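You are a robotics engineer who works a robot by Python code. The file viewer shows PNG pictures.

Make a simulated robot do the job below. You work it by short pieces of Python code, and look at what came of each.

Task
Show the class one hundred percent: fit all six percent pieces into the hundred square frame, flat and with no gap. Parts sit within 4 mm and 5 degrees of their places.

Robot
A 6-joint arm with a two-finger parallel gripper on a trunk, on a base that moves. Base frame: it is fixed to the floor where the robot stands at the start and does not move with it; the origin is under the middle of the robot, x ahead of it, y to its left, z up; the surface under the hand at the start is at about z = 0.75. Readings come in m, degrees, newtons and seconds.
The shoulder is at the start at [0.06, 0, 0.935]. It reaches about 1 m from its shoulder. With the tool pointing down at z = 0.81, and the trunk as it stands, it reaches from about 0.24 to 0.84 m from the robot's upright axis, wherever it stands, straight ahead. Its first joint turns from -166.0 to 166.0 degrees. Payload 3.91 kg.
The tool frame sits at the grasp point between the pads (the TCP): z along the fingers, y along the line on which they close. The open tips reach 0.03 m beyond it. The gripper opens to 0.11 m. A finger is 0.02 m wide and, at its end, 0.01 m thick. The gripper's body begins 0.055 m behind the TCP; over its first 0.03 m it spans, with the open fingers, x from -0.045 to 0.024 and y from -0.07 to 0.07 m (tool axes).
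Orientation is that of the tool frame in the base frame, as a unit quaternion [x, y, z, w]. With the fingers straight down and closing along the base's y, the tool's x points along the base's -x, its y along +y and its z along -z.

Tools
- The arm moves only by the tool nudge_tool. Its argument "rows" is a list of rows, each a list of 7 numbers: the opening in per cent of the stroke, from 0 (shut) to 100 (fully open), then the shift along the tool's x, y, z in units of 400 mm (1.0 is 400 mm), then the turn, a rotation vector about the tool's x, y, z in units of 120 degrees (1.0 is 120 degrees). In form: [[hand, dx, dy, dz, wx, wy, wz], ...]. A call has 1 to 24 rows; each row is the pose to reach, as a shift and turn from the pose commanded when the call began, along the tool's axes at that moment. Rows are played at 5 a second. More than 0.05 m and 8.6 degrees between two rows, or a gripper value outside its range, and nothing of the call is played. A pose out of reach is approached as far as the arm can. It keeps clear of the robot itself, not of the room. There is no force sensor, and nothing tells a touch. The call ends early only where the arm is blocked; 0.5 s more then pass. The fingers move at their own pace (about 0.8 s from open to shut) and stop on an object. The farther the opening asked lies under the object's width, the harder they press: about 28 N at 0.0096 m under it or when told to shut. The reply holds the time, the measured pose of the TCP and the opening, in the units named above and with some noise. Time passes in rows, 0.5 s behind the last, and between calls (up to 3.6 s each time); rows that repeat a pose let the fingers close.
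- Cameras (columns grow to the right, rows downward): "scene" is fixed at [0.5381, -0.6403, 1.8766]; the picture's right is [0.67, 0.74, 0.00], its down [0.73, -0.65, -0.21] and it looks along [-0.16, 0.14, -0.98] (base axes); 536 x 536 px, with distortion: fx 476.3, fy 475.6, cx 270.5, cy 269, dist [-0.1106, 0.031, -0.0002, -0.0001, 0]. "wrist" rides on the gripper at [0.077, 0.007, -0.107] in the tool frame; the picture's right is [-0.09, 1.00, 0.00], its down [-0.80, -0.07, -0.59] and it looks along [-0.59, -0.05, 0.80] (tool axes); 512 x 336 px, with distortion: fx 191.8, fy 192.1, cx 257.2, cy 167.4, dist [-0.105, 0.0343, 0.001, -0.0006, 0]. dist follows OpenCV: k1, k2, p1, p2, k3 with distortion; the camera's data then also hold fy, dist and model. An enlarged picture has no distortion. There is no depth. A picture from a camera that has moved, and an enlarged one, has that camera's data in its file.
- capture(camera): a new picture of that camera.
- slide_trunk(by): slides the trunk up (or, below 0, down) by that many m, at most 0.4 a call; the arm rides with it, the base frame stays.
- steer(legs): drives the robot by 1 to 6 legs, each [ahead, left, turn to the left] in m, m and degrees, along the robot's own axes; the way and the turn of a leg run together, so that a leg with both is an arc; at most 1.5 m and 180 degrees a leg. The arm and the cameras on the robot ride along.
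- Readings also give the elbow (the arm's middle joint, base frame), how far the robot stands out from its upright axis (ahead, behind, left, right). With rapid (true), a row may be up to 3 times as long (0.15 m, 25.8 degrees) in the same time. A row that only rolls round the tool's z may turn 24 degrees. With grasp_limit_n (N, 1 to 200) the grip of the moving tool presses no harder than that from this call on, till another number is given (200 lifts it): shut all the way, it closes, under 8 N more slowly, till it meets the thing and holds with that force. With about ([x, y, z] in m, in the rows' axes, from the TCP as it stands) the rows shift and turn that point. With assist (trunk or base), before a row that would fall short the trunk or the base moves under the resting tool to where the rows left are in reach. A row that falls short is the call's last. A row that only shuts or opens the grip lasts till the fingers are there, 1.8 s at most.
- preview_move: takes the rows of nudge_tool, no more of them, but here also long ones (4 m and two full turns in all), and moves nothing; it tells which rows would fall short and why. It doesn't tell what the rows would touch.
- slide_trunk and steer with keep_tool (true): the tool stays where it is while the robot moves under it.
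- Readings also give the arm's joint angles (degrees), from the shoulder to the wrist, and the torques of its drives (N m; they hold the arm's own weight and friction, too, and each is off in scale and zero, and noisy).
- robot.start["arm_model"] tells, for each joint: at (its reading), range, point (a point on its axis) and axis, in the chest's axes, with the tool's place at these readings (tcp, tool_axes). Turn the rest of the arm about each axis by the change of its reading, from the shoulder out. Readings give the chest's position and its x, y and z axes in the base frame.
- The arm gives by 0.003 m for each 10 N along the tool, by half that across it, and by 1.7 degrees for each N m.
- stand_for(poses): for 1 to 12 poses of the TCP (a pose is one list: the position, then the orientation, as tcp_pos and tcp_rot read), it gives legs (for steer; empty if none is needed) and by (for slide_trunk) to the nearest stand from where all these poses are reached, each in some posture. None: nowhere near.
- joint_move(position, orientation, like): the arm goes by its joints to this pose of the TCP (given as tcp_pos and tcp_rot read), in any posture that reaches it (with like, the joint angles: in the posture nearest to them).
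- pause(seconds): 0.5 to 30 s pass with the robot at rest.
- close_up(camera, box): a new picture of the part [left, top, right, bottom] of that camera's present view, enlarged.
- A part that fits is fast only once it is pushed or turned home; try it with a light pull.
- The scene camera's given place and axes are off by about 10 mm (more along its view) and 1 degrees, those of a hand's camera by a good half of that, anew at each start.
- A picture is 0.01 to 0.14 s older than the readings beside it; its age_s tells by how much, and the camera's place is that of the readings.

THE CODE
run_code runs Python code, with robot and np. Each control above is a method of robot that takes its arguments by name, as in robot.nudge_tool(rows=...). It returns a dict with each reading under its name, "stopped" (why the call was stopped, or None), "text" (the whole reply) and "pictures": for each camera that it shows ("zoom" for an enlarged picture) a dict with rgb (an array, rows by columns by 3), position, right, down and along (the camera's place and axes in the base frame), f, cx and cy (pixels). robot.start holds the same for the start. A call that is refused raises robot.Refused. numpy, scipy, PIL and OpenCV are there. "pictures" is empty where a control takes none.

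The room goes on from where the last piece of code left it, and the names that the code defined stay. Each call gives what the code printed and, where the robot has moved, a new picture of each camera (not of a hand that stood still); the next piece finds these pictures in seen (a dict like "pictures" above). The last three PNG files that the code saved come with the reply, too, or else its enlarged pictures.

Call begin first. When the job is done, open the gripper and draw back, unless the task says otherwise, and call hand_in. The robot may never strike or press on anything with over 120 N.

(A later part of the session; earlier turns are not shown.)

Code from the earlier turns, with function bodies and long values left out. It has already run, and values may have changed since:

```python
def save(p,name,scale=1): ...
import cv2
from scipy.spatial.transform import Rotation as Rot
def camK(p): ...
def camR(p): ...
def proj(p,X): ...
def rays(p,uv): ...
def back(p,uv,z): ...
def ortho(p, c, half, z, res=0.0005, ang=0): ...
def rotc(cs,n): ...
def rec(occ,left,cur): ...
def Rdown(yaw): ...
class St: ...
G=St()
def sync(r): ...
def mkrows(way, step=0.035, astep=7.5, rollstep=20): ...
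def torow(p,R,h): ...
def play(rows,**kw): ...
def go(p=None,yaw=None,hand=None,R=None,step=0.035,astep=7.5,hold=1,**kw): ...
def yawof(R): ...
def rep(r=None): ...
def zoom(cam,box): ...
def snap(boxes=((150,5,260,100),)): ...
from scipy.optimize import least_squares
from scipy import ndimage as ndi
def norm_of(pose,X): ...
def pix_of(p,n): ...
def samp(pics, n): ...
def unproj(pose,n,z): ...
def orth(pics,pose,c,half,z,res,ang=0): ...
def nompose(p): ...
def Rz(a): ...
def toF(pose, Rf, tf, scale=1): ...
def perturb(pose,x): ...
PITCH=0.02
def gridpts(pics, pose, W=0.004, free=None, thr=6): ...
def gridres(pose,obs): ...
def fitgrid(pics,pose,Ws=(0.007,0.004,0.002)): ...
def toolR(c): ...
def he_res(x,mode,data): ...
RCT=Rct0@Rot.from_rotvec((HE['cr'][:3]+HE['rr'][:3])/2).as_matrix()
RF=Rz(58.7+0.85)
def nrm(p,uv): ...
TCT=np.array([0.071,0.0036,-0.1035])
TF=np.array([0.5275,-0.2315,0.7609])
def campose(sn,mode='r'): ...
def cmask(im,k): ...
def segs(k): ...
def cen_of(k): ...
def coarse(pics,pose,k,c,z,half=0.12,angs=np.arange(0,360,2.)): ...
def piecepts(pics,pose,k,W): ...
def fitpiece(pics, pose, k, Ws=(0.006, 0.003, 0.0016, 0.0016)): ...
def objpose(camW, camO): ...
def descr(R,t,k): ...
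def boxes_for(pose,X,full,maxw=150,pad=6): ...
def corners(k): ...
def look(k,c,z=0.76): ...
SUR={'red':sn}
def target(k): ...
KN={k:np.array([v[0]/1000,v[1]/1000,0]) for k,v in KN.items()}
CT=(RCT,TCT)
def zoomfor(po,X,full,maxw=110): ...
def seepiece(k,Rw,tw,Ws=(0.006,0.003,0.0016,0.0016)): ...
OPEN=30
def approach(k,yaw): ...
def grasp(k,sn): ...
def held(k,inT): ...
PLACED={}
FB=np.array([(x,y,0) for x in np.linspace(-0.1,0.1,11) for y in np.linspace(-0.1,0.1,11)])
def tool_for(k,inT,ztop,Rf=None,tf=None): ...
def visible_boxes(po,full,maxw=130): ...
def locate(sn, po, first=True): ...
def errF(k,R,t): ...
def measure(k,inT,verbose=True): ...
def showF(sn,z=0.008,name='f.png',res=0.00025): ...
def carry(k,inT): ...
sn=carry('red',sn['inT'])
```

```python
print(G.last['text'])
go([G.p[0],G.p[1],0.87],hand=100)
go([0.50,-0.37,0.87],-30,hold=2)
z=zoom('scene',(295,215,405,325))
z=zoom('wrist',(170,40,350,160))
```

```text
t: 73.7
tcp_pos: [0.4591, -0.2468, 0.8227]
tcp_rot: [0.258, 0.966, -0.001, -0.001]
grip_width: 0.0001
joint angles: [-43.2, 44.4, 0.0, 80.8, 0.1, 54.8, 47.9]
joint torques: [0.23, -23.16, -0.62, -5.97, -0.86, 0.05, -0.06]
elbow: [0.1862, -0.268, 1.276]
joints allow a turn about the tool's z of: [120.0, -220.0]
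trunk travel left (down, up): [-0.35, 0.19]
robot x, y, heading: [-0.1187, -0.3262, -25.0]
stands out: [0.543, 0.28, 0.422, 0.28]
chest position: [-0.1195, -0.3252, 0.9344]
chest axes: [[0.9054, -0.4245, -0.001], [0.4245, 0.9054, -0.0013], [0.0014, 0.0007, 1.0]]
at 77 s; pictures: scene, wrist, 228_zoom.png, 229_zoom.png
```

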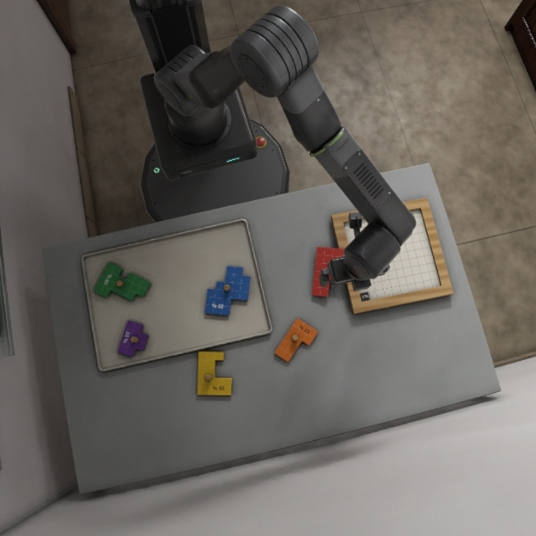

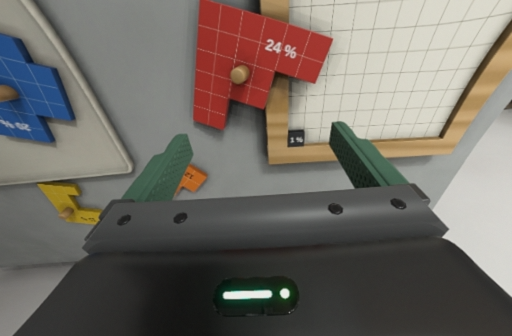

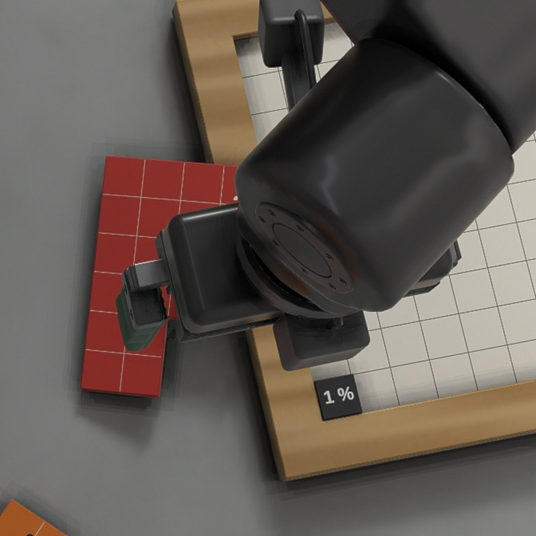

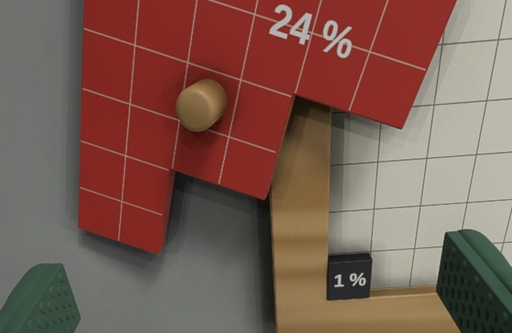

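```python
sn=snap(()); cw=campose(sn)
ij=np.array([(6,6),(6,4),(4,4),(4,2),(2,2),(2,0),(0,0)],float)*PITCH
uv=np.array([(333,38),(319,83),(274,73),(264,109),(230,100),(223,128),(194,120)],float)
ok,rv,tv=cv2.solvePnP(np.c_[ij,np.zeros(len(ij))],nrm(sn['full'],uv),np.eye(3),None,flags=cv2.SOLVEPNP_IPPE)
Rc=cv2.Rodrigues(rv)[0]; po=(Rc,-Rc.T@tv.ravel())
sn['zs']=zoomfor(po,corners('red'),sn['full'])
po,obs,res=fitpiece(sn['zs'],po,'red',(0.006,0.005,0.003,0.0016,0.0016)); sn['pp']=po
R,t=sn['obj']=objpose(cw,po); print(len(res),np.median(np.abs(res)),descr(R,t,'red'),R[:,2],np.degrees(np.arccos(R[2,2])))
for c in [(0,0),(0,6),(6,6),(2,0)]: print(c,R@np.array([c[0]*.02,c[1]*.02,-0.008])+t)
print('knob',R@KN['red']+t)
SUR['red']=sn
save(orth([sn['full']]+sn['zs'],sn['pp'],(0.06,0.06),0.08,0,0.0002),'p.png')
pf=toF(cw,RF,TF); s2=dict(sn); s2['zs']=[zoom('wrist',b) for b in visible_boxes(pf,sn['full'])]
pf,info=locate(s2,pf); Rf,tf_=objpose(cw,pf); print(info,tf_,np.degrees(np.arctan2(Rf[1,0],Rf[0,0])))
```

```text
166 0.008759729218286993 centroid [ 457.76 -361.77  769.41] ang 40.83 tilt [ -6.25 -10.81] [-0.10905521 -0.18871029  0.9759587 ] 12.588979879999483
(0, 0) [ 0.47273196 -0.44474981  0.74684209]
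(0, 6) [ 0.3931284  -0.35534706  0.75523387]
(6, 6) [ 0.4819654  -0.27857244  0.78000572]
(2, 0) [ 0.50234429 -0.41915827  0.75509937]
knob [ 0.46243952 -0.36211846  0.76986657]
grid 333 (0.007) [ 0.52689099 -0.23066935  0.76112587] 59.6221623657809
at 77 s; pictures: scene, wrist, p.png
```

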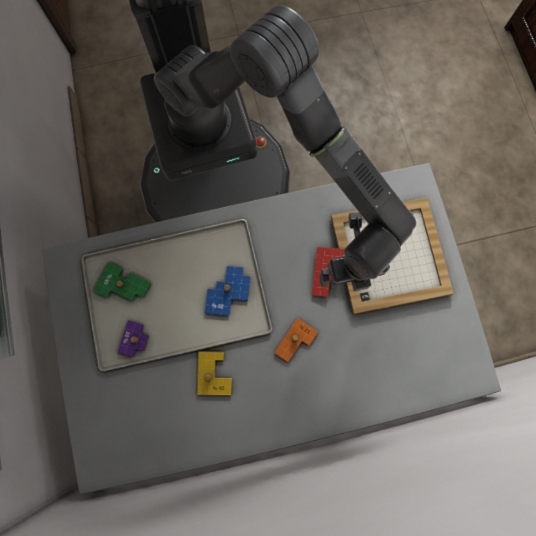

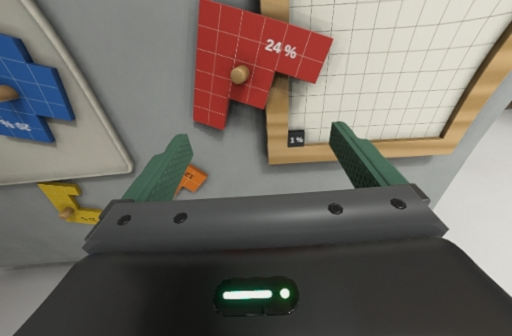

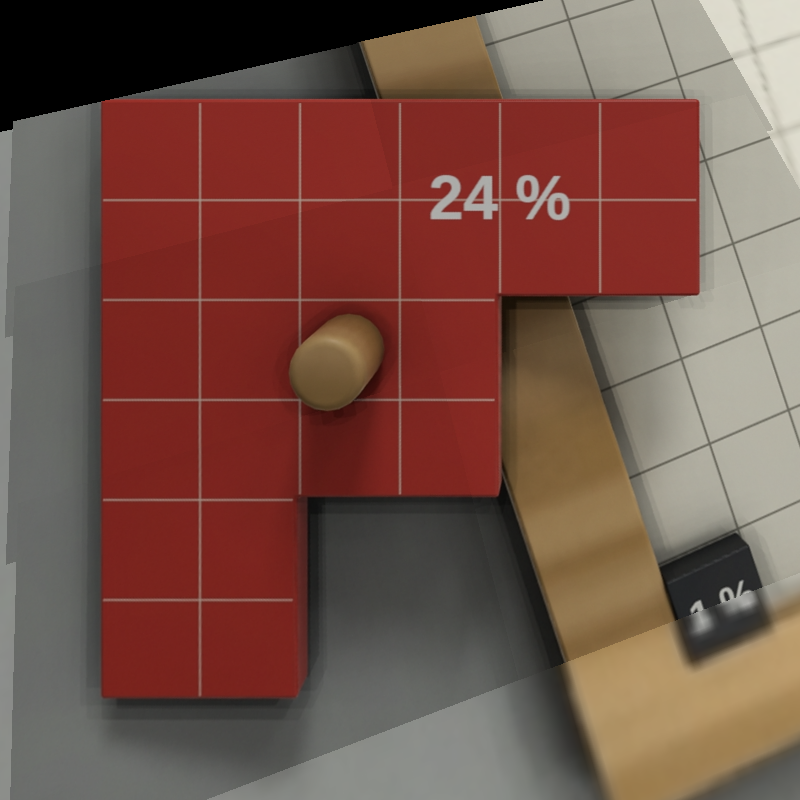

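```python
k='red'
R,t=SUR[k]['obj']; kw=R@KN[k]+t; nz=R[:,2]
Rtool=Rot.from_matrix(R)*Rdown(-89.55)
go(kw+nz*0.10,R=Rtool,hand=OPEN,hold=0)
go(kw+nz*0.058,step=0.02,hold=2)
sn=seepiece(k,R,t); print(descr(*sn['inT'],k))
go(G.p+G.R.apply(sn['knobT']-[0,0,0.051]),hold=2)
sn=seepiece(k,*sn['obj']); rep(sn['r'])
def grasp(k,sn,zk=0.0316):
    for it in range(4):
        e=sn['knobT']-[0,0,zk]
        if np.abs(e).max()<0.0005: break
        if e[2]>0.005: e[2]-=0.0015
        go(G.p+G.R.apply(e),hold=2,step=0.01)
        sn=seepiece(k,*sn['obj'],Ws=(0.004,0.002,0.0016))
    r=go(hand=0,hold=4,grasp_limit_n=200); rep()
    sn=seepiece(k,*sn['obj'],Ws=(0.004,0.002,0.0016))
    return sn
sn=grasp(k,sn); print(descr(*sn['inT'],k))
z=zoom('wrist',(215,105,305,165))
```

```text
red 134 mad 0.009 centroid [ 456.99 -360.81  770.92] ang 40.69 tilt [ -6.28 -10.57] | knob in tool [-1.67  1.04 56.99]
centroid [ 1.68 -2.28 57.04] ang 90.20 tilt [ 0.43 -0.36]
red 132 mad 0.005 centroid [ 457.83 -361.63  770.86] ang 40.75 tilt [ -6.37 -10.7 ] | knob in tool [ 0.63 -0.31 51.54]
t 80.9 tcp [0.4579, -0.3719, 0.8217] err mm [-0.8  0.6  1. ] yaw -48.87 roterr [-0.    0.3  -0.12] grip 0.0327 J [-25.5, 42.0, 0.0, 84.2, 14.6, 48.4, 39.7]
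red 125 mad 0.008 centroid [ 459.43 -361.94  770.49] ang 40.84 tilt [ -6.43 -10.72] | knob in tool [ 0.52 -0.75 33.1 ]
red 126 mad 0.004 centroid [ 458.82 -360.7   769.04] ang 40.78 tilt [ -6.35 -10.62] | knob in tool [ 0.05 -0.09 32.02]
t 85.3 tcp [0.4599, -0.3669, 0.801] err mm [ 0.6  1.7 -0.1] yaw -48.51 roterr [-0.02  0.26  0.23] grip 0.0123 J [-25.9, 43.9, 0.0, 84.5, 15.1, 46.3, 38.8]
red 106 mad 0.004 centroid [ 458.62 -360.58  769.18] ang 40.99 tilt [ -6.34 -10.71] | knob in tool [-0.18  0.08 32.1 ]
centroid [ 3.18 -3.23 32.15] ang 90.46 tilt [ 0.49 -0.38]
at 86 s; pictures: scene, wrist, 288_zoom.png, 289_zoom.png, 290_zoom.png
```

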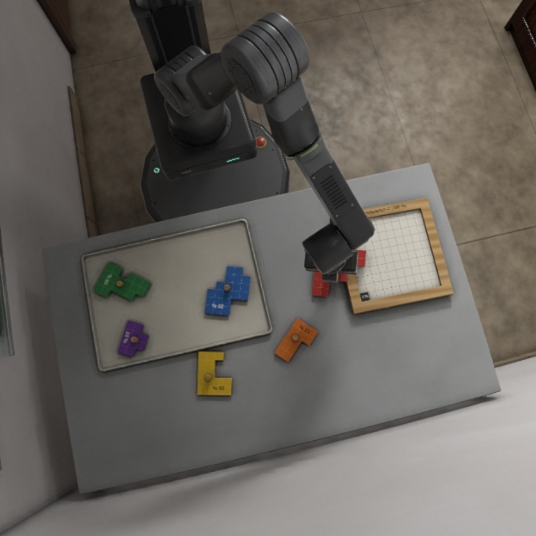

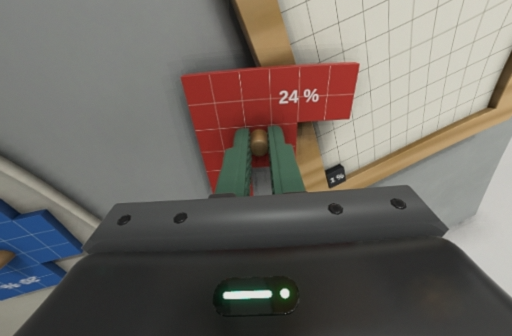

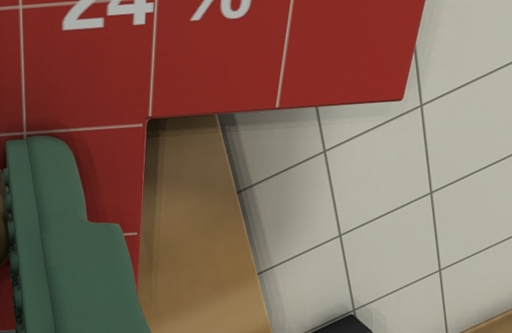

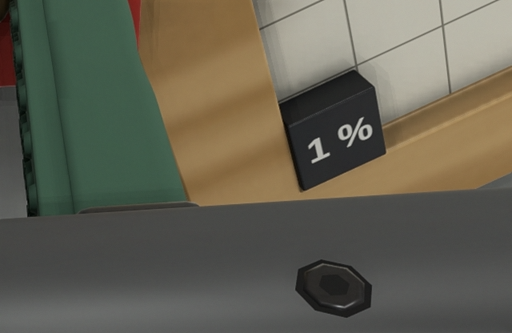

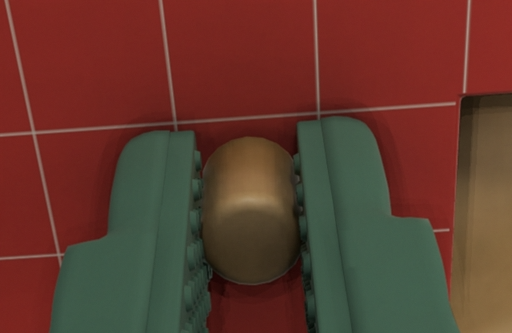

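```python
def held(k,inT):
    sn=snap(()); cw=campose(sn); po=toF(CT,*inT)
    if sn['r']['grip_width']<0.008: raise RuntimeError('grip is empty')
    sn['zs']=zoomfor(po,corners(k),sn['full'])
    po,obs,res=fitpiece(sn['zs'],po,k,(0.004,0.002,0.0016)); sn['pp']=po
    sn['obj']=objpose(cw,po); sn['inT']=objpose(CT,po)
    R,t=sn['inT']; sn['knobT']=R@KN[k]+t
    print(k,sn['r']['t'],sn['r']['grip_width'],len(res),'mad %.3f'%np.median(np.abs(res)),'in tool:',descr(R,t,k),'knob',np.round(sn['knobT']*1000,2))
    return sn
go(G.p+[0,0,0.02],step=0.007,hold=1)
sn=held(k,sn['inT'])
kb=G.p+G.R.apply([0,0,0.032])
go(kb+[0,0,0.032],yaw=-48.7,astep=2.5,hold=1)
sn=held(k,sn['inT'])
robot.pause(seconds=8)
sn=held(k,sn['inT'])
print(descr(*sn['obj'],k))
```

```text
red 87.4 0.0123 106 mad 0.005 in tool: centroid [ 3.18 -3.22 32.13] ang 90.45 tilt [ 0.44 -0.36] knob [-0.18  0.08 32.08]
red 89.3 0.0123 106 mad 0.004 in tool: centroid [ 3.19 -3.23 32.14] ang 90.46 tilt [ 0.44 -0.33] knob [-0.17  0.08 32.09]
red 97.8 0.0123 106 mad 0.005 in tool: centroid [ 3.19 -3.23 32.13] ang 90.46 tilt [ 0.45 -0.29] knob [-0.17  0.07 32.09]
centroid [ 460.31 -360.56  788.68] ang 41.04 tilt [-0.43 -0.02]
at 98 s; pictures: scene, wrist, 316_zoom.png, 317_zoom.png, 318_zoom.png
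```

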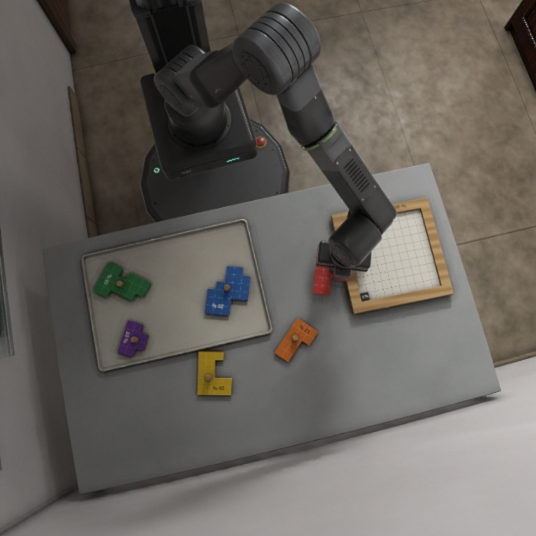

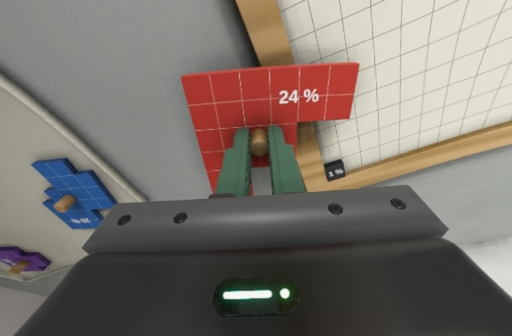

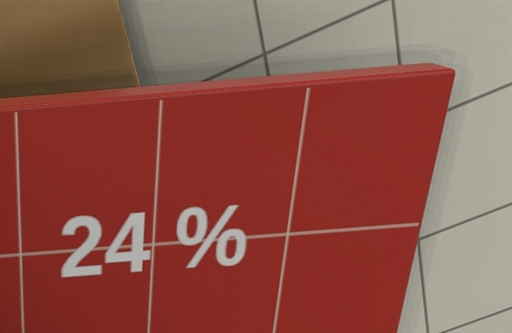

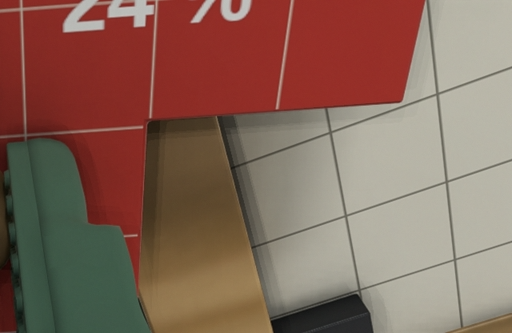

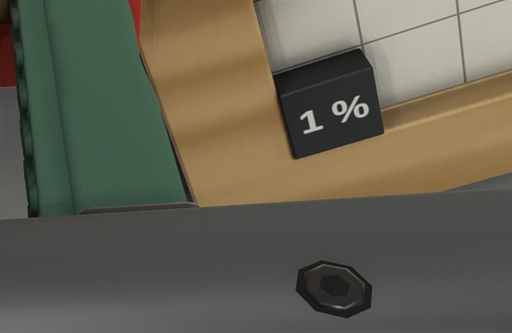

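```python
p,yaw=tool_for(k,sn['inT'],0.028)
go(p,yaw,step=0.012,astep=3,hold=2); rep()
if G.last['grip_width']<0.008: raise RuntimeError('empty')
sn=measure(k,sn['inT'])
def correct(sn,k,ztop,gain=1.0,tilt=False,step=0.004):
    e=sn['e']; d=RF@np.array([-e[0]*gain,-e[1]*gain,ztop-e[2]])
    dR=Rot.from_euler('z',-sn['ang']*gain,degrees=True)
    if tilt:
        n=RF@sn['inF'][0][:,2]; dR=dR*Rot.from_rotvec(np.cross(n,[0,0,1]))
    kT=sn['inT'][0]@KN[k]+sn['inT'][1]; kw=G.p+G.R.apply(kT)
    Rn=dR*G.R
    go(kw+d-Rn.apply(kT),R=Rn,step=step,hold=2)
    if G.last['grip_width']<0.008: raise RuntimeError('empty')
    return measure(k,sn['inT'])
sn=correct(sn,k,0.020,tilt=True)
sn=correct(sn,k,0.0185)
sn=correct(sn,k,0.0180)
showF(sn,sn['e'][2])
```

```text
t 100.4 tcp [0.4595, -0.2483, 0.8208] err mm [ 0.6  0.9 -0.2] yaw -30.13 roterr [-0.11  0.03 -0.15] grip 0.0123 J [-43.2, 44.6, 0.0, 80.9, -0.1, 54.5, 48.1]
red n106(0.005) e [-0.09  0.34 27.37] ang -0.05 max 0.39 z 26.89..27.97 | inT [-0.17  0.07 32.09] 90.47 [ 0.45 -0.28] | grid 185 (0.005)
red n106(0.005) e [ 0.68 -0.48 19.93] ang -0.05 max 0.72 z 19.79..20.09 | inT [-0.17  0.07 32.09] 90.47 [ 0.46 -0.27] | grid 185 (0.006)
red n106(0.005) e [-0.24  0.16 18.85] ang -0.05 max 0.30 z 18.72..18.99 | inT [-0.17  0.07 32.09] 90.47 [ 0.46 -0.27] | grid 189 (0.005)
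red n106(0.005) e [-0.21 -0.02 17.65] ang -0.05 max 0.26 z 17.52..17.81 | inT [-0.17  0.07 32.09] 90.47 [ 0.46 -0.26] | grid 188 (0.006)
at 105 s; pictures: scene, wrist, f.png
```

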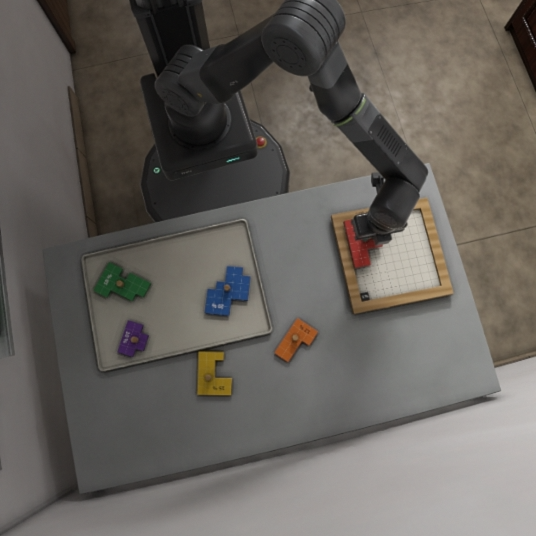

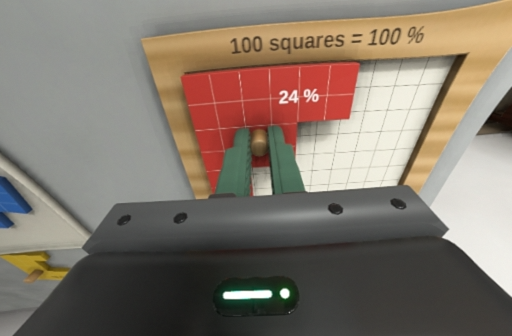

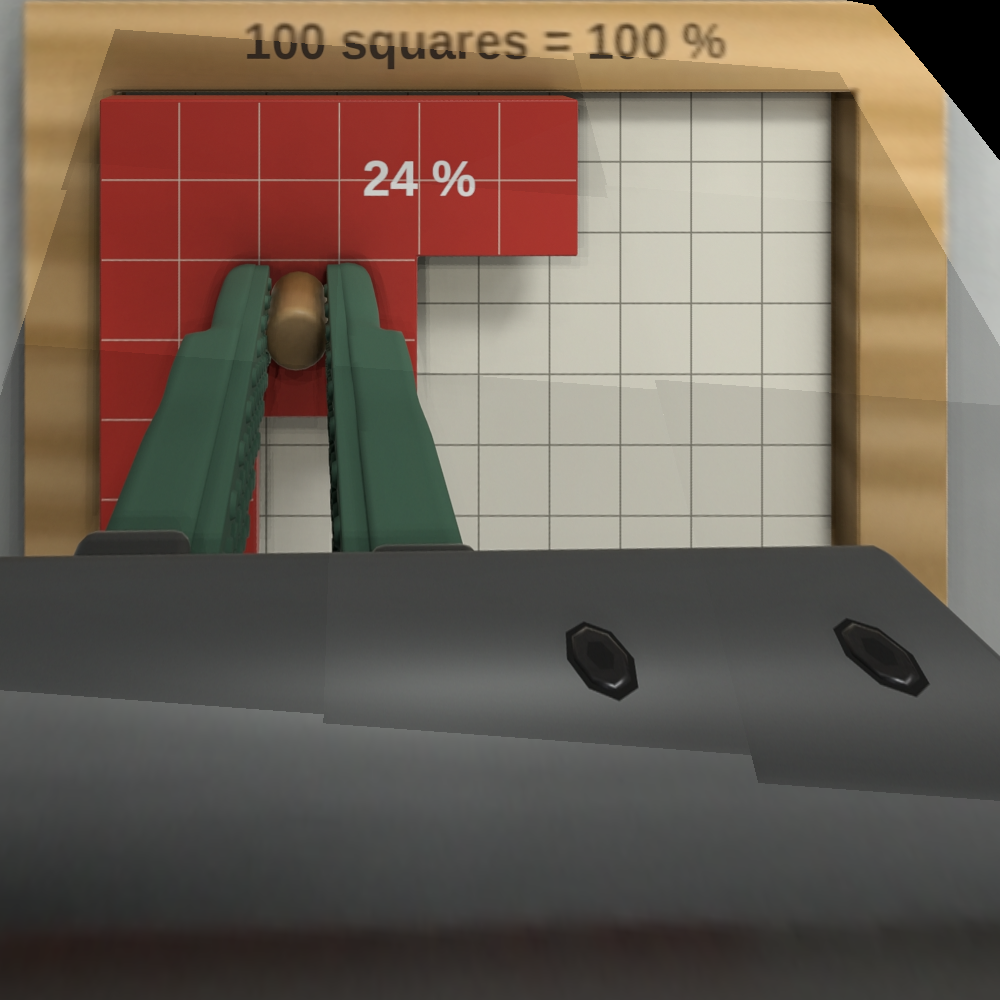

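```python
sn=correct(sn,k,0.0148,step=0.0015)
if sn['e'][2]<0.0156:
    sn=correct(sn,k,0.0105,gain=0.7,step=0.002)
    sn=correct(sn,k,0.0086,gain=0.7,step=0.002)
showF(sn,0.008)
```

```text
red n106(0.005) e [-0.21 -0.18 14.91] ang -0.05 max 0.27 z 14.78..15.05 | inT [-0.17  0.07 32.09] 90.47 [ 0.46 -0.26] | grid 181 (0.006)
red n106(0.004) e [ 0.47  0.14 11.2 ] ang -0.01 max 0.47 z 11.01..11.36 | inT [-0.16  0.07 32.08] 90.47 [ 0.28 -0.27] | grid 174 (0.007)
red n106(0.004) e [-0.63  0.15  8.09] ang -0.02 max 0.66 z 7.90..8.33 | inT [-0.19  0.07 32.1 ] 90.47 [ 0.28 -0.23] | grid 162 (0.007)
at 109 s; pictures: scene, wrist, f.png
```

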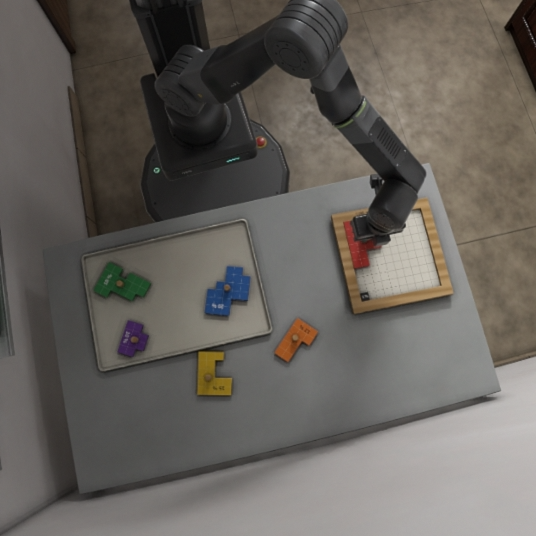

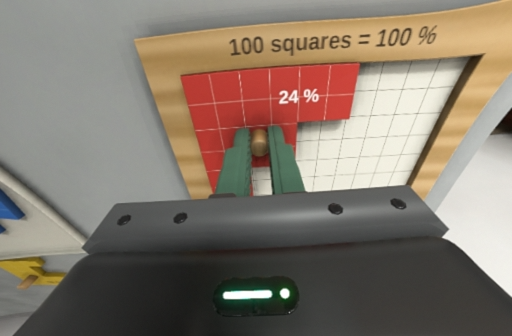

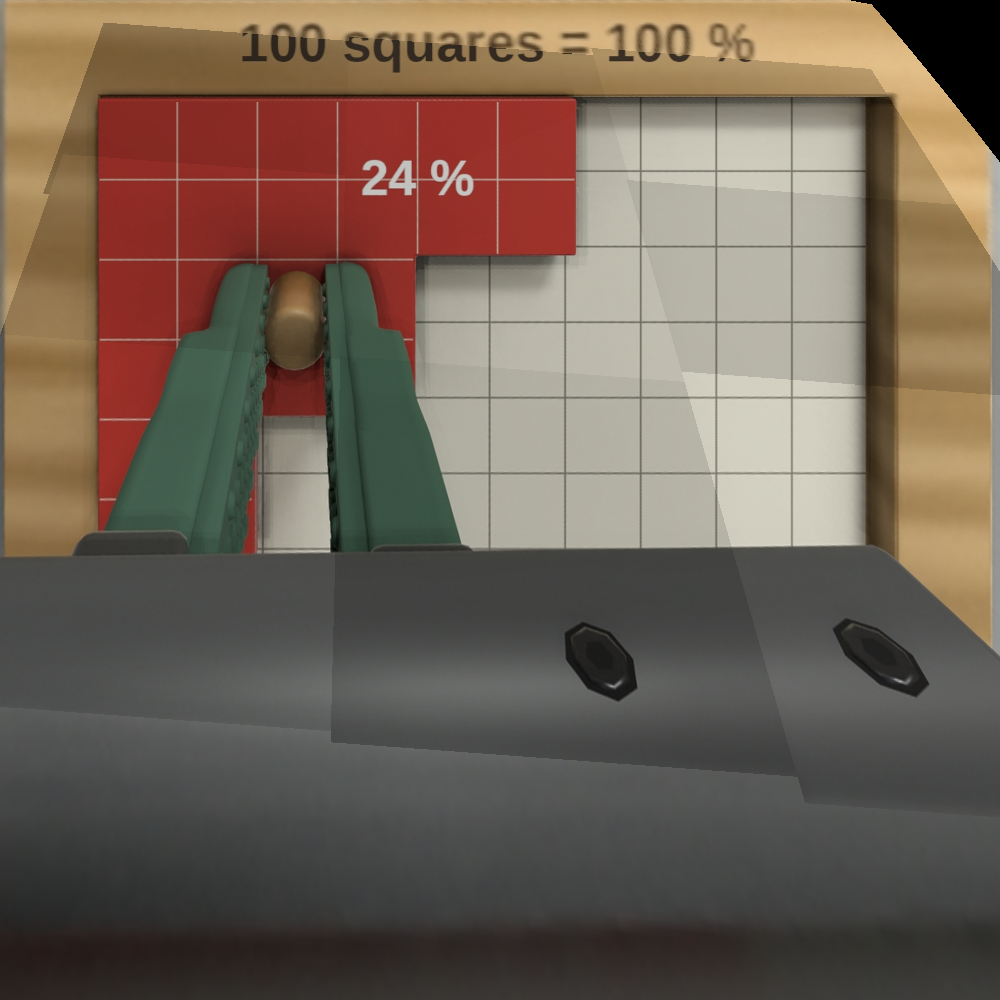

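```python
def survey(first=True):
    sn=snap(()); cw=campose(sn); po=toF(cw,RF,TF)
    sn['zs']=[zoom('wrist',b) for b in visible_boxes(po,sn['full'],110)]
    po,info=locate(sn,po); sn['pose']=po; print(info)
    Rf,tf_=objpose(cw,po); print('frame',np.round(tf_,4),'%.2f'%np.degrees(np.arctan2(Rf[1,0],Rf[0,0])))
    return sn
def flatfit(sn,k,R,t):
    # piece lying in the frame: x, y, turn and height; also the free fit
    po=sn['pose']
    pp,obs,res=fitpiece(sn['zs'],toF(po,R,t),k,(0.004,0.002,0.0016))
    R1,t1=objpose(po,pp); e,ang,mx,zr,tilt=errF(k,R1,t1)
    print(k,'free fit n%d(%.3f) e'%(len(res),np.median(np.abs(res))),np.round(e*1000,2),'ang %.2f max %.2f z %.2f..%.2f'%(ang,mx*1000,zr[0]*1000,zr[1]*1000))
    Rt_,tt=target(k); kf=Rt_@KN[k]+tt
    def mk(x):
        R=Rz(x[2])@Rt_; return R,kf+[x[0]/1000,x[1]/1000,x[3]/1000]-R@KN[k]
    o=least_squares(lambda x:gridres(toF(po,*mk(x)),obs),[e[0]*1000,e[1]*1000,ang,e[2]*1000],loss='cauchy',f_scale=0.06)
    print('   flat fit',np.round(o.x,2),'mad %.3f'%np.median(np.abs(o.fun)))
    return mk(o.x)
def release(k,sn):
    go(hand=OPEN-4,hold=4)
    go(G.p+[0,0,0.04],step=0.008,hold=1)
    s2=survey()
    PLACED[k]=flatfit(s2,k,*sn['inF'])
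    return s2
s2=release(k,sn); showF(s2)
```

```text
grid 237 (0.008)
frame [ 0.5272 -0.2315  0.7613] 59.63
red free fit n135(0.005) e [-0.65  0.05  6.59] ang -0.04 max 0.69 z 6.55..6.62
   flat fit [-0.65  0.05 -0.04  6.58] mad 0.006
at 113 s; pictures: scene, wrist, f.png
```

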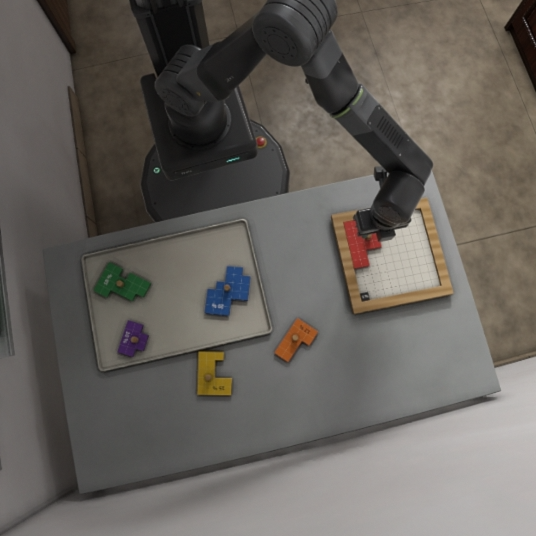

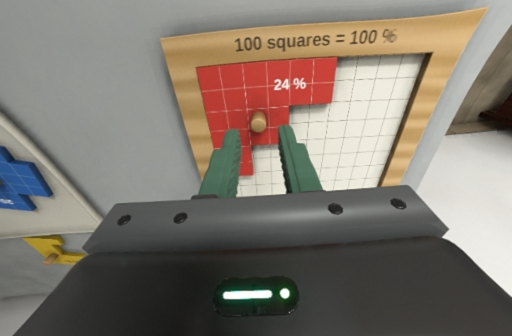

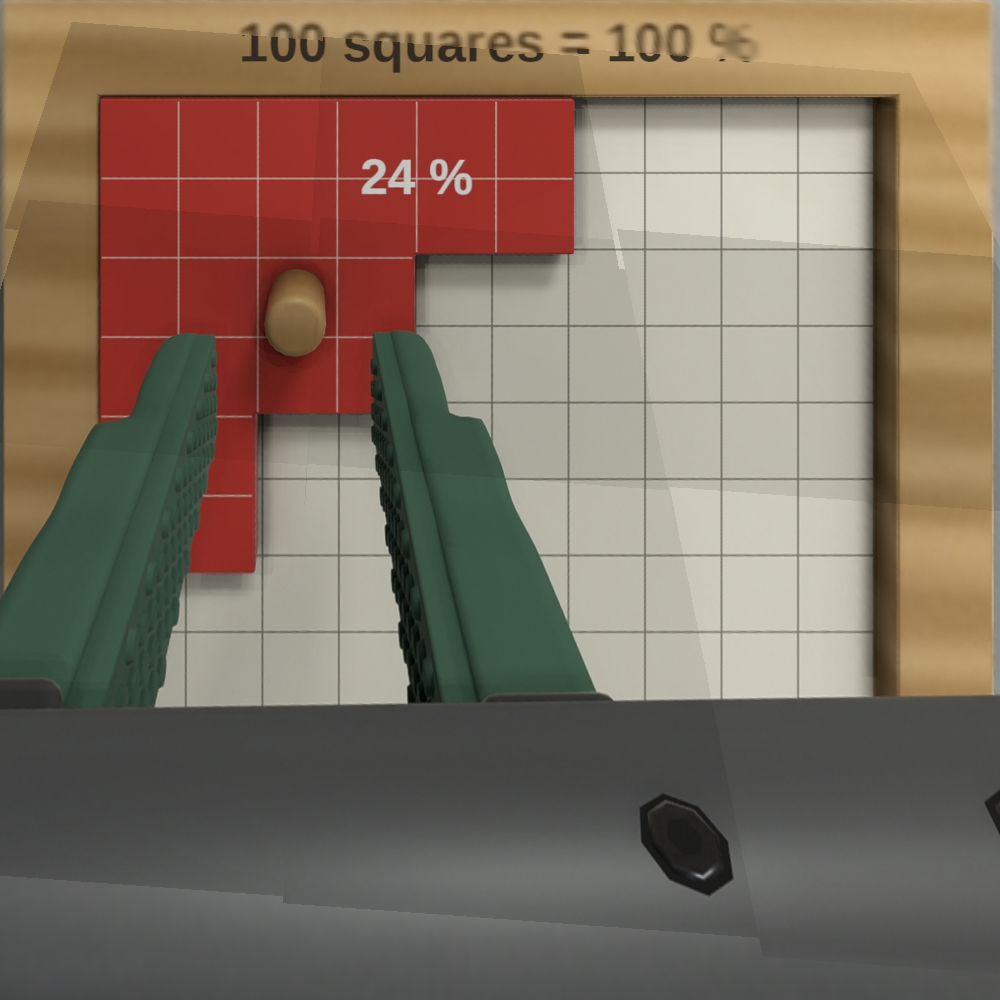

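```python
def approach(k,yaw):
    R,t=SUR[k]['obj']; kw=R@KN[k]+t
    go([G.p[0],G.p[1],max(G.p[2],0.85)],hold=0)
    y0=yawof(G.R); tgt=np.array([kw[0],kw[1],0.85])
    play(mkrows([((G.p+tgt)/2,Rdown((y0+yaw)/2),OPEN,0),(tgt,Rdown(yaw),OPEN,1)]))
    go([kw[0],kw[1],kw[2]+0.03+0.028],hold=2,step=0.02)
    sn=seepiece(k,R,t)
    d=G.R.apply(sn['knobT']-[0,0,0.03+0.021])
    go(G.p+d,hold=2)
    sn=seepiece(k,*sn['obj']); rep(sn['r'])
    assert np.abs(sn['knobT'][:2]).max()<0.003
    return sn
k='blue'
sn=approach(k,50)
sn=grasp(k,sn)
go(G.p+[0,0,0.012],step=0.006,hold=1)
sn=held(k,sn['inT'])
save(orth([sn['full']]+sn['zs'],sn['pp'],(0.06,0.06),0.08,0,0.0002),'p.png')
```

```text
blue 112 mad 0.004 centroid [ 333.44 -589.65  759.02] ang 43.22 tilt [-0.06  0.02] | knob in tool [-1.23  0.   58.89]
blue 110 mad 0.006 centroid [ 331.9  -588.76  759.85] ang 43.10 tilt [-0.05 -0.02] | knob in tool [ 9.000e-02 -3.000e-02  5.075e+01]
t 119.4 tcp [0.3256, -0.585, 0.8106] err mm [-1.   2.2  0.5] yaw 50.05 roterr [0.21 0.1  0.05] grip 0.0326 J [-2.4, 38.5, 0.0, 95.4, 0.3, 46.1, -73.1]
blue 98 mad 0.003 centroid [ 332.6  -589.07  759.86] ang 43.13 tilt [-0.06 -0.05] | knob in tool [-0.41 -0.32 32.24]
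blue 98 mad 0.004 centroid [ 332.66 -589.02  759.9 ] ang 43.14 tilt [-0.05 -0.05] | knob in tool [-0.41 -0.4  32.31]
blue 98 mad 0.007 centroid [ 333.12 -590.26  759.92] ang 43.15 tilt [ 0.02 -0.03] | knob in tool [-0.29  0.11 31.97]
t 125.0 tcp [0.3271, -0.5868, 0.7922] err mm [-0.5  0.4  1.1] yaw 50.05 roterr [ 0.15 -0.06  0.05] grip 0.0126 J [-2.4, 40.6, 0.0, 95.9, 0.1, 43.4, -72.9]
blue 81 mad 0.004 centroid [ 333.71 -590.31  760.01] ang 42.28 tilt [-0.02  0.  ] | knob in tool [-5.10e-01 -3.00e-02  3.22e+01]
blue 127.1 0.0126 80 mad 0.002 in tool: centroid [-1.54 -7.23 32.21] ang -172.21 tilt [ 0.01 -0.16] knob [-5.000e-01 -2.000e-02  3.219e+01]
at 127 s; pictures: scene, wrist, p.png
```

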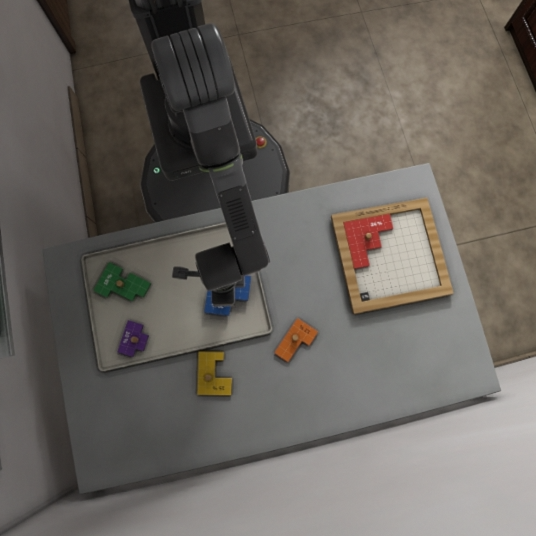

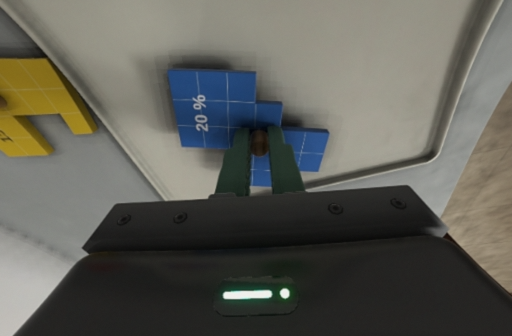

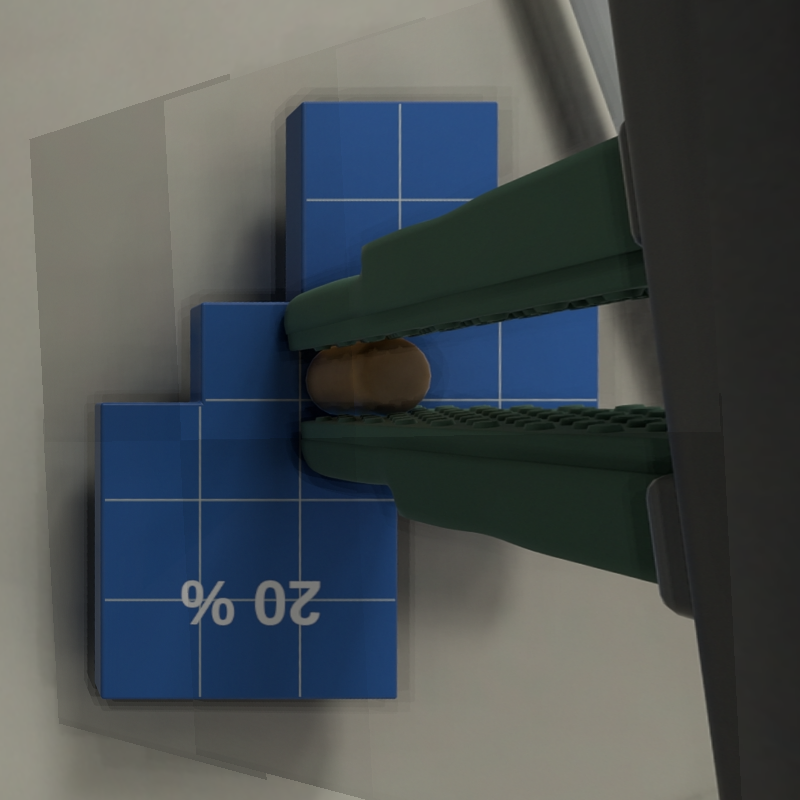

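```python
def smooth(p,R,n):
    p0,R0=G.p.copy(),G.R; rv=(R0.inv()*R).as_rotvec(); rows=[]
    for i in range(1,n+1):
        u=i/n; u=0.5*u+0.5*(1-np.cos(np.pi*u))/2
        rows.append((p0+(np.array(p)-p0)*u,R0*Rot.from_rotvec(rv*u),G.hand))
    return play(rows+[rows[-1]])
ZC=0.833
def carry(k,sn):
    p,yaw=tool_for(k,sn['inT'],0.028)
    go([G.p[0],G.p[1],ZC],hold=0,step=0.008)
    y0=yawof(G.R); p0=G.p.copy(); p1=np.array([p[0],p[1],ZC])
    n=int(max(1,np.ceil(np.linalg.norm(p1-p0)/0.2),np.ceil(abs(yaw-y0)/60)))
    for i in range(1,n+1):
        smooth(p0+(p1-p0)*i/n,Rdown(y0+(yaw-y0)*i/n),18)
        sn=held(k,sn['inT'])
    p,yaw=tool_for(k,sn['inT'],0.028)
    go(p,yaw,step=0.005,hold=2); rep()
    return measure(k,sn['inT'])
sn=carry(k,sn)
sn=correct(sn,k,0.019,tilt=True)
showF(sn,sn['e'][2])
```

```text
blue 132.9 0.0126 84 mad 0.002 in tool: centroid [-1.55 -7.23 32.2 ] ang -172.21 tilt [ 0.03 -0.18] knob [-5.100e-01 -2.000e-02  3.218e+01]
blue 138.2 0.0126 83 mad 0.002 in tool: centroid [-1.56 -7.23 32.21] ang -172.20 tilt [ 0.01 -0.17] knob [-5.300e-01 -2.000e-02  3.219e+01]
blue 142.6 0.0126 83 mad 0.002 in tool: centroid [-1.56 -7.23 32.21] ang -172.20 tilt [ 0.01 -0.18] knob [-5.300e-01 -2.000e-02  3.219e+01]
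t 143.6 tcp [0.5412, -0.2933, 0.8203] err mm [-0.1  1.4 -0.8] yaw -112.59 roterr [-0.1  -0.06  0.06] grip 0.0126 J [-36.6, 52.3, 0.0, 65.4, -0.1, 62.3, 124.0]
blue n82(0.002) e [ 0.39  0.39 26.37] ang 0.19 max 0.58 z 25.59..27.04 | inT [-5.300e-01 -2.000e-02  3.219e+01] -172.20 [ 0.01 -0.18] | grid 144 (0.046) r 145 (0.276)
blue n82(0.002) e [ 0.53 -0.55 18.61] ang -0.32 max 0.89 z 17.59..19.73 | inT [-5.300e-01 -2.000e-02  3.219e+01] -172.20 [ 0.   -0.18] | grid 138 (0.038) r 149 (0.375)
at 146 s; pictures: scene, wrist, f.png
```

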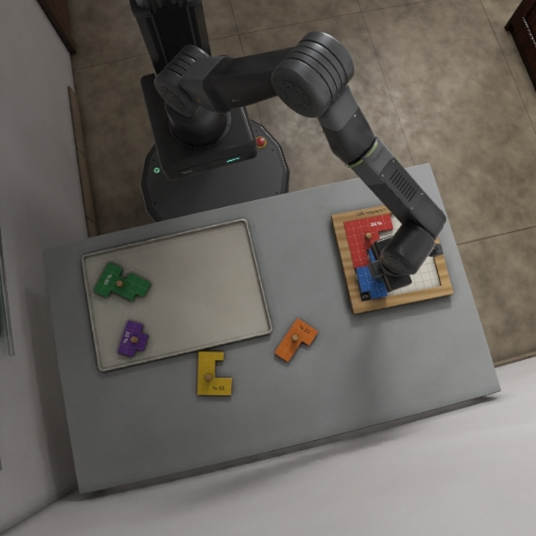

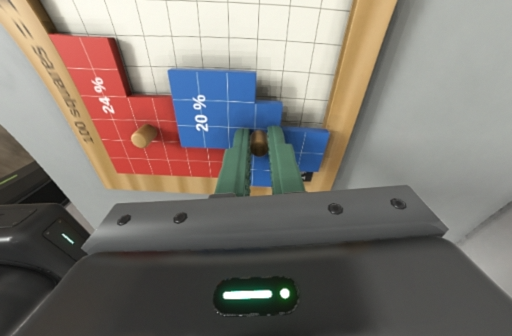

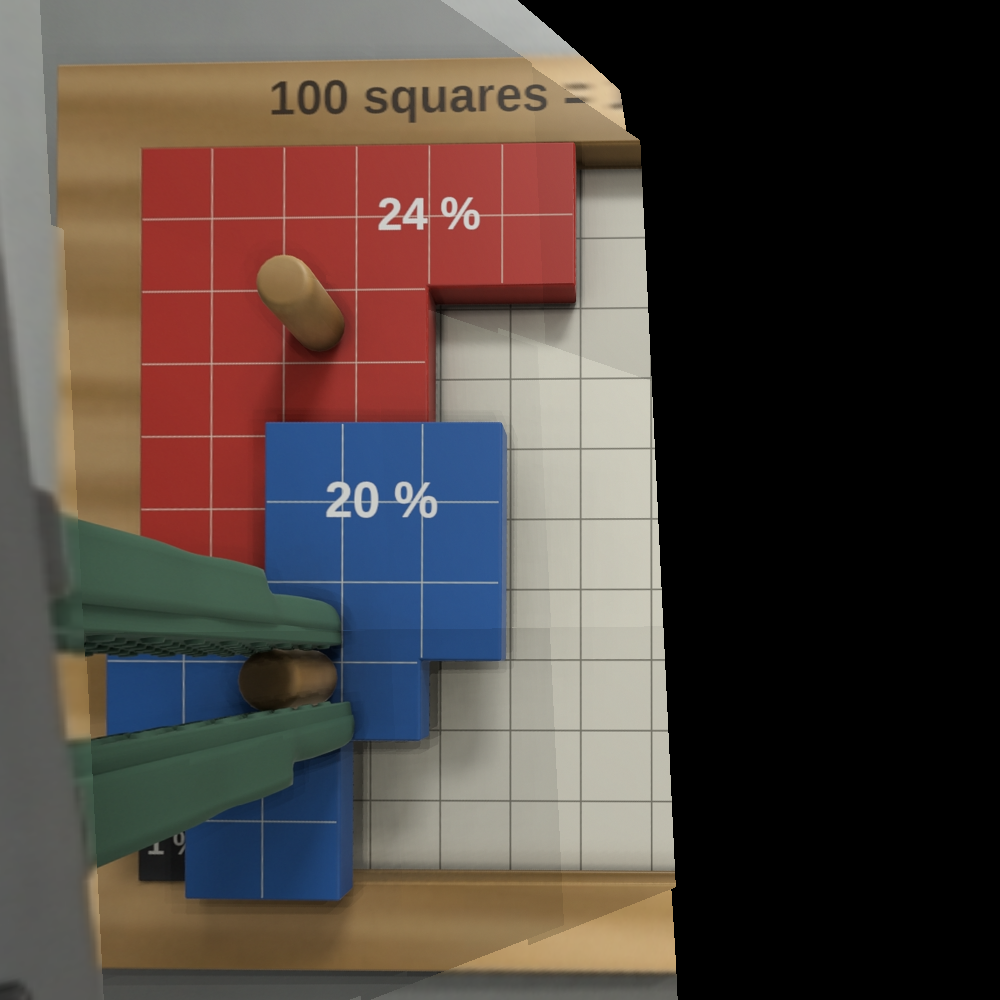

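```python
cw=campose(sn); po0=toF(cw,RF,TF)
pg,obs,res=fitgrid(sn['zs'],po0,(0.004,0.002,0.002)); print(len(res),np.median(np.abs(res)),pg[1],po0[1],sn['pose'][1],np.degrees(Rot.from_matrix(pg[0].T@po0[0]).as_rotvec()),np.degrees(Rot.from_matrix(sn['pose'][0].T@po0[0]).as_rotvec()))
s3=dict(sn); s3['pose']=pg
flatfit(s3,'red',*PLACED['red'])
e=errF(k,*objpose(pg,sn['pp'])); print(e)
showF(s3,0.0066)
```

```text
139 0.005757551019010265 [ 0.02443471 -0.04078389  0.15515215] [ 0.02481757 -0.03970002  0.1567252 ] [ 0.02184366 -0.04002275  0.15542087] [0.03328532 0.11996324 0.01879067] [-0.2492106  -0.82781554  0.04358219]
red free fit n157(0.004) e [-1.23  1.38  6.9 ] ang -0.05 max 1.42 z 6.82..6.98
   flat fit [-1.22  1.36 -0.06  6.93] mad 0.009
(array([ 0.0008668 , -0.00060841,  0.01948569]), np.float64(-0.34812461758966307), np.float64(0.0012565336899000717), (np.float64(0.018879954524931627), np.float64(0.020180765068144813)), array([ 0.05238069, -0.61207084]))
at 146 s; pictures: f.png
```

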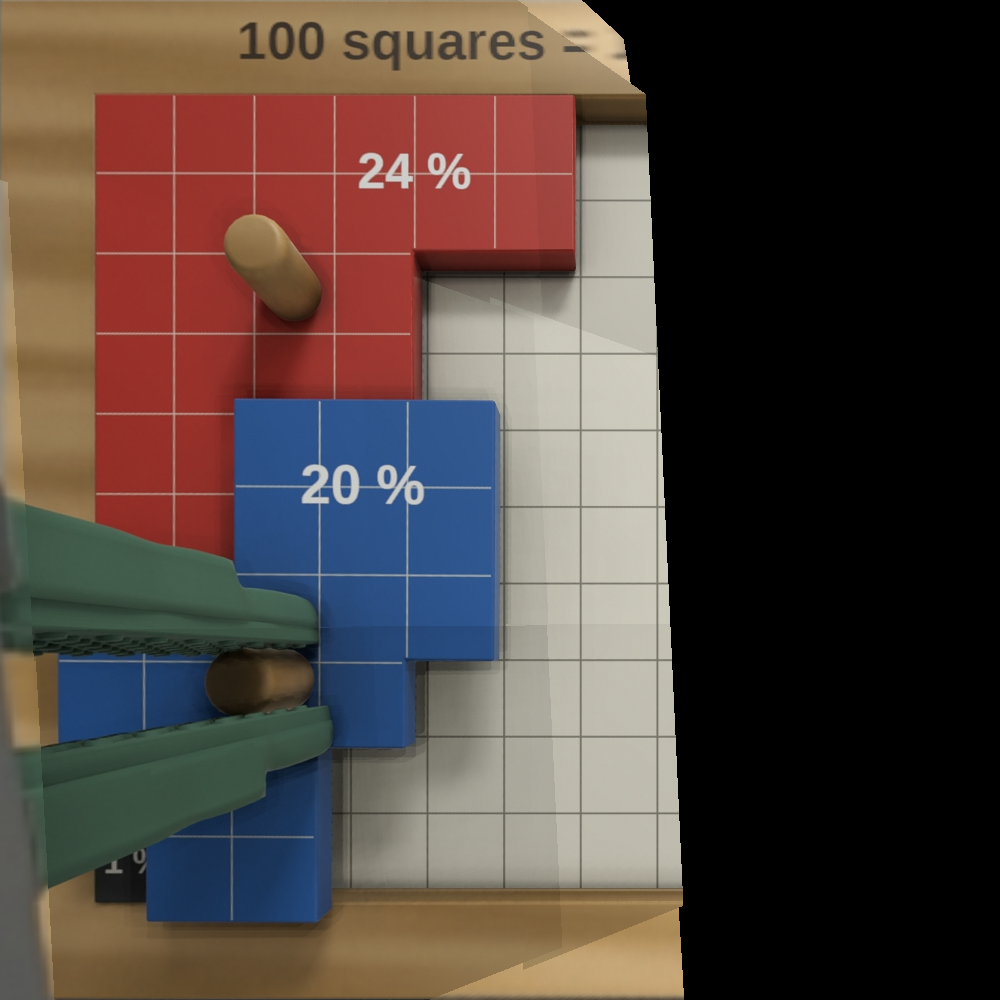

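```python
def freepos(sn,pose,k,guess):
    pp,obs,res=fitpiece(sn['zs'],toF(pose,*guess),k,(0.004,0.002,0.0016)); R,t=objpose(pose,pp); return R@KN[k]+t
p1,_,_=fitgrid(s2['zs'],s2['pose'],(0.002,0.002))
X1=freepos(s2,p1,'red',PLACED['red']); X2=freepos(sn,pg,'red',PLACED['red'])
dC=p1[1]-pg[1]; a=(X1-X2)@dC/(dC@dC); sc=1-a
print('ratio',sc,'left over',(X1-X2-a*dC)*1000)
GP=0.02*sc
def gridpts(pics,pose,W=0.004,free=None,thr=6):
    obs=[]
    off=np.arange(-W,W+1e-9,0.0001); al=np.linspace(-0.002,0.002,9)
    for ax in (0,1):
        for k in range(-4,5):
            ss=np.array([(j+f)*GP for j in range(-5,5) for f in (0.28,0.5,0.72)])
            X=np.zeros((len(ss),len(al),len(off),3))
            X[...,ax]=k*GP+off[None,None,:]; X[...,1-ax]=ss[:,None,None]+al[None,:,None]
            n=norm_of(pose,X).reshape(len(ss)*len(al),len(off),2)
            v,ok=samp(pics,n); v=v.reshape(len(ss),len(al),len(off),3).mean(1); ok=ok.reshape(len(ss),-1).all(1)
            for a in range(len(ss)):
                if not ok[a]: continue
                med=np.median(v[a],0)
                if med.min()<90 or med[2]/med[0]<0.8 or med[1]/med[0]>1.1: continue
                g=v[a].mean(-1)
                if g.min()<0.45*med.mean(): continue
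                rid=ndi.gaussian_filter1d(g,3,order=2,mode='nearest')
                i=rid.argmax()
                if i<6 or i>len(off)-7: continue
                if min(g[max(0,i-12)],g[min(len(g)-1,i+12)])-g[i]<thr: continue
                d=0.5*(rid[i-1]-rid[i+1])/(rid[i-1]-2*rid[i]+rid[i+1])
                Y=np.zeros(3);Y[ax]=k*GP+off[i]+d*0.0001;Y[1-ax]=ss[a]
                obs.append([ax,k*GP,*norm_of(pose,Y)])
    return np.array(obs).reshape(-1,4)
TF=np.array([0.5275,-0.2315,0.7595])
for q in (s2,sn):
    q['pose'],_,res=fitgrid(q['zs'],toF(campose(q),RF,TF),(0.004,0.002,0.002)); print(np.median(np.abs(res)),objpose(campose(q),q['pose'])[1])
    PLACED['red']=flatfit(q,'red',*PLACED['red'])
sn=measure(k,sn['inT'])
a=orth([s2['full']]+s2['zs'],s2['pose'],(-0.09,0.09),0.02,0.008,0.00008)
b=orth([sn['full']]+sn['zs'],sn['pose'],(-0.09,0.09),0.02,0.008,0.00008)
c=orth([s2['full']]+s2['zs'],s2['pose'],(0.09,0.09),0.02,0.0,0.00008)
save(np.hstack([a,b,c]),'p.png')
```

```text
ratio 1.00829808249656 left over [-0.00192364  0.01153446 -0.07000314]
0.00784156667373026 [ 0.52824618 -0.23165337  0.75975985]
red free fit n135(0.005) e [-1.03  1.05  8.11] ang -0.04 max 1.08 z 8.07..8.14
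   flat fit [-1.03  1.05 -0.04  8.11] mad 0.006
0.005872465116112807 [ 0.52660941 -0.23037193  0.76111057]
red free fit n157(0.004) e [-1.03  1.04  8.18] ang -0.05 max 1.08 z 8.11..8.27
   flat fit [-1.02  1.02 -0.06  8.22] mad 0.009
blue n82(0.003) e [ 1.07 -0.94 20.79] ang -0.35 max 1.46 z 20.18..21.49 | inT [-5.300e-01 -2.000e-02  3.219e+01] -172.20 [ 0.01 -0.18] | grid 139 (0.008) r 157 (0.011)
at 146 s; pictures: scene, wrist, p.png
```

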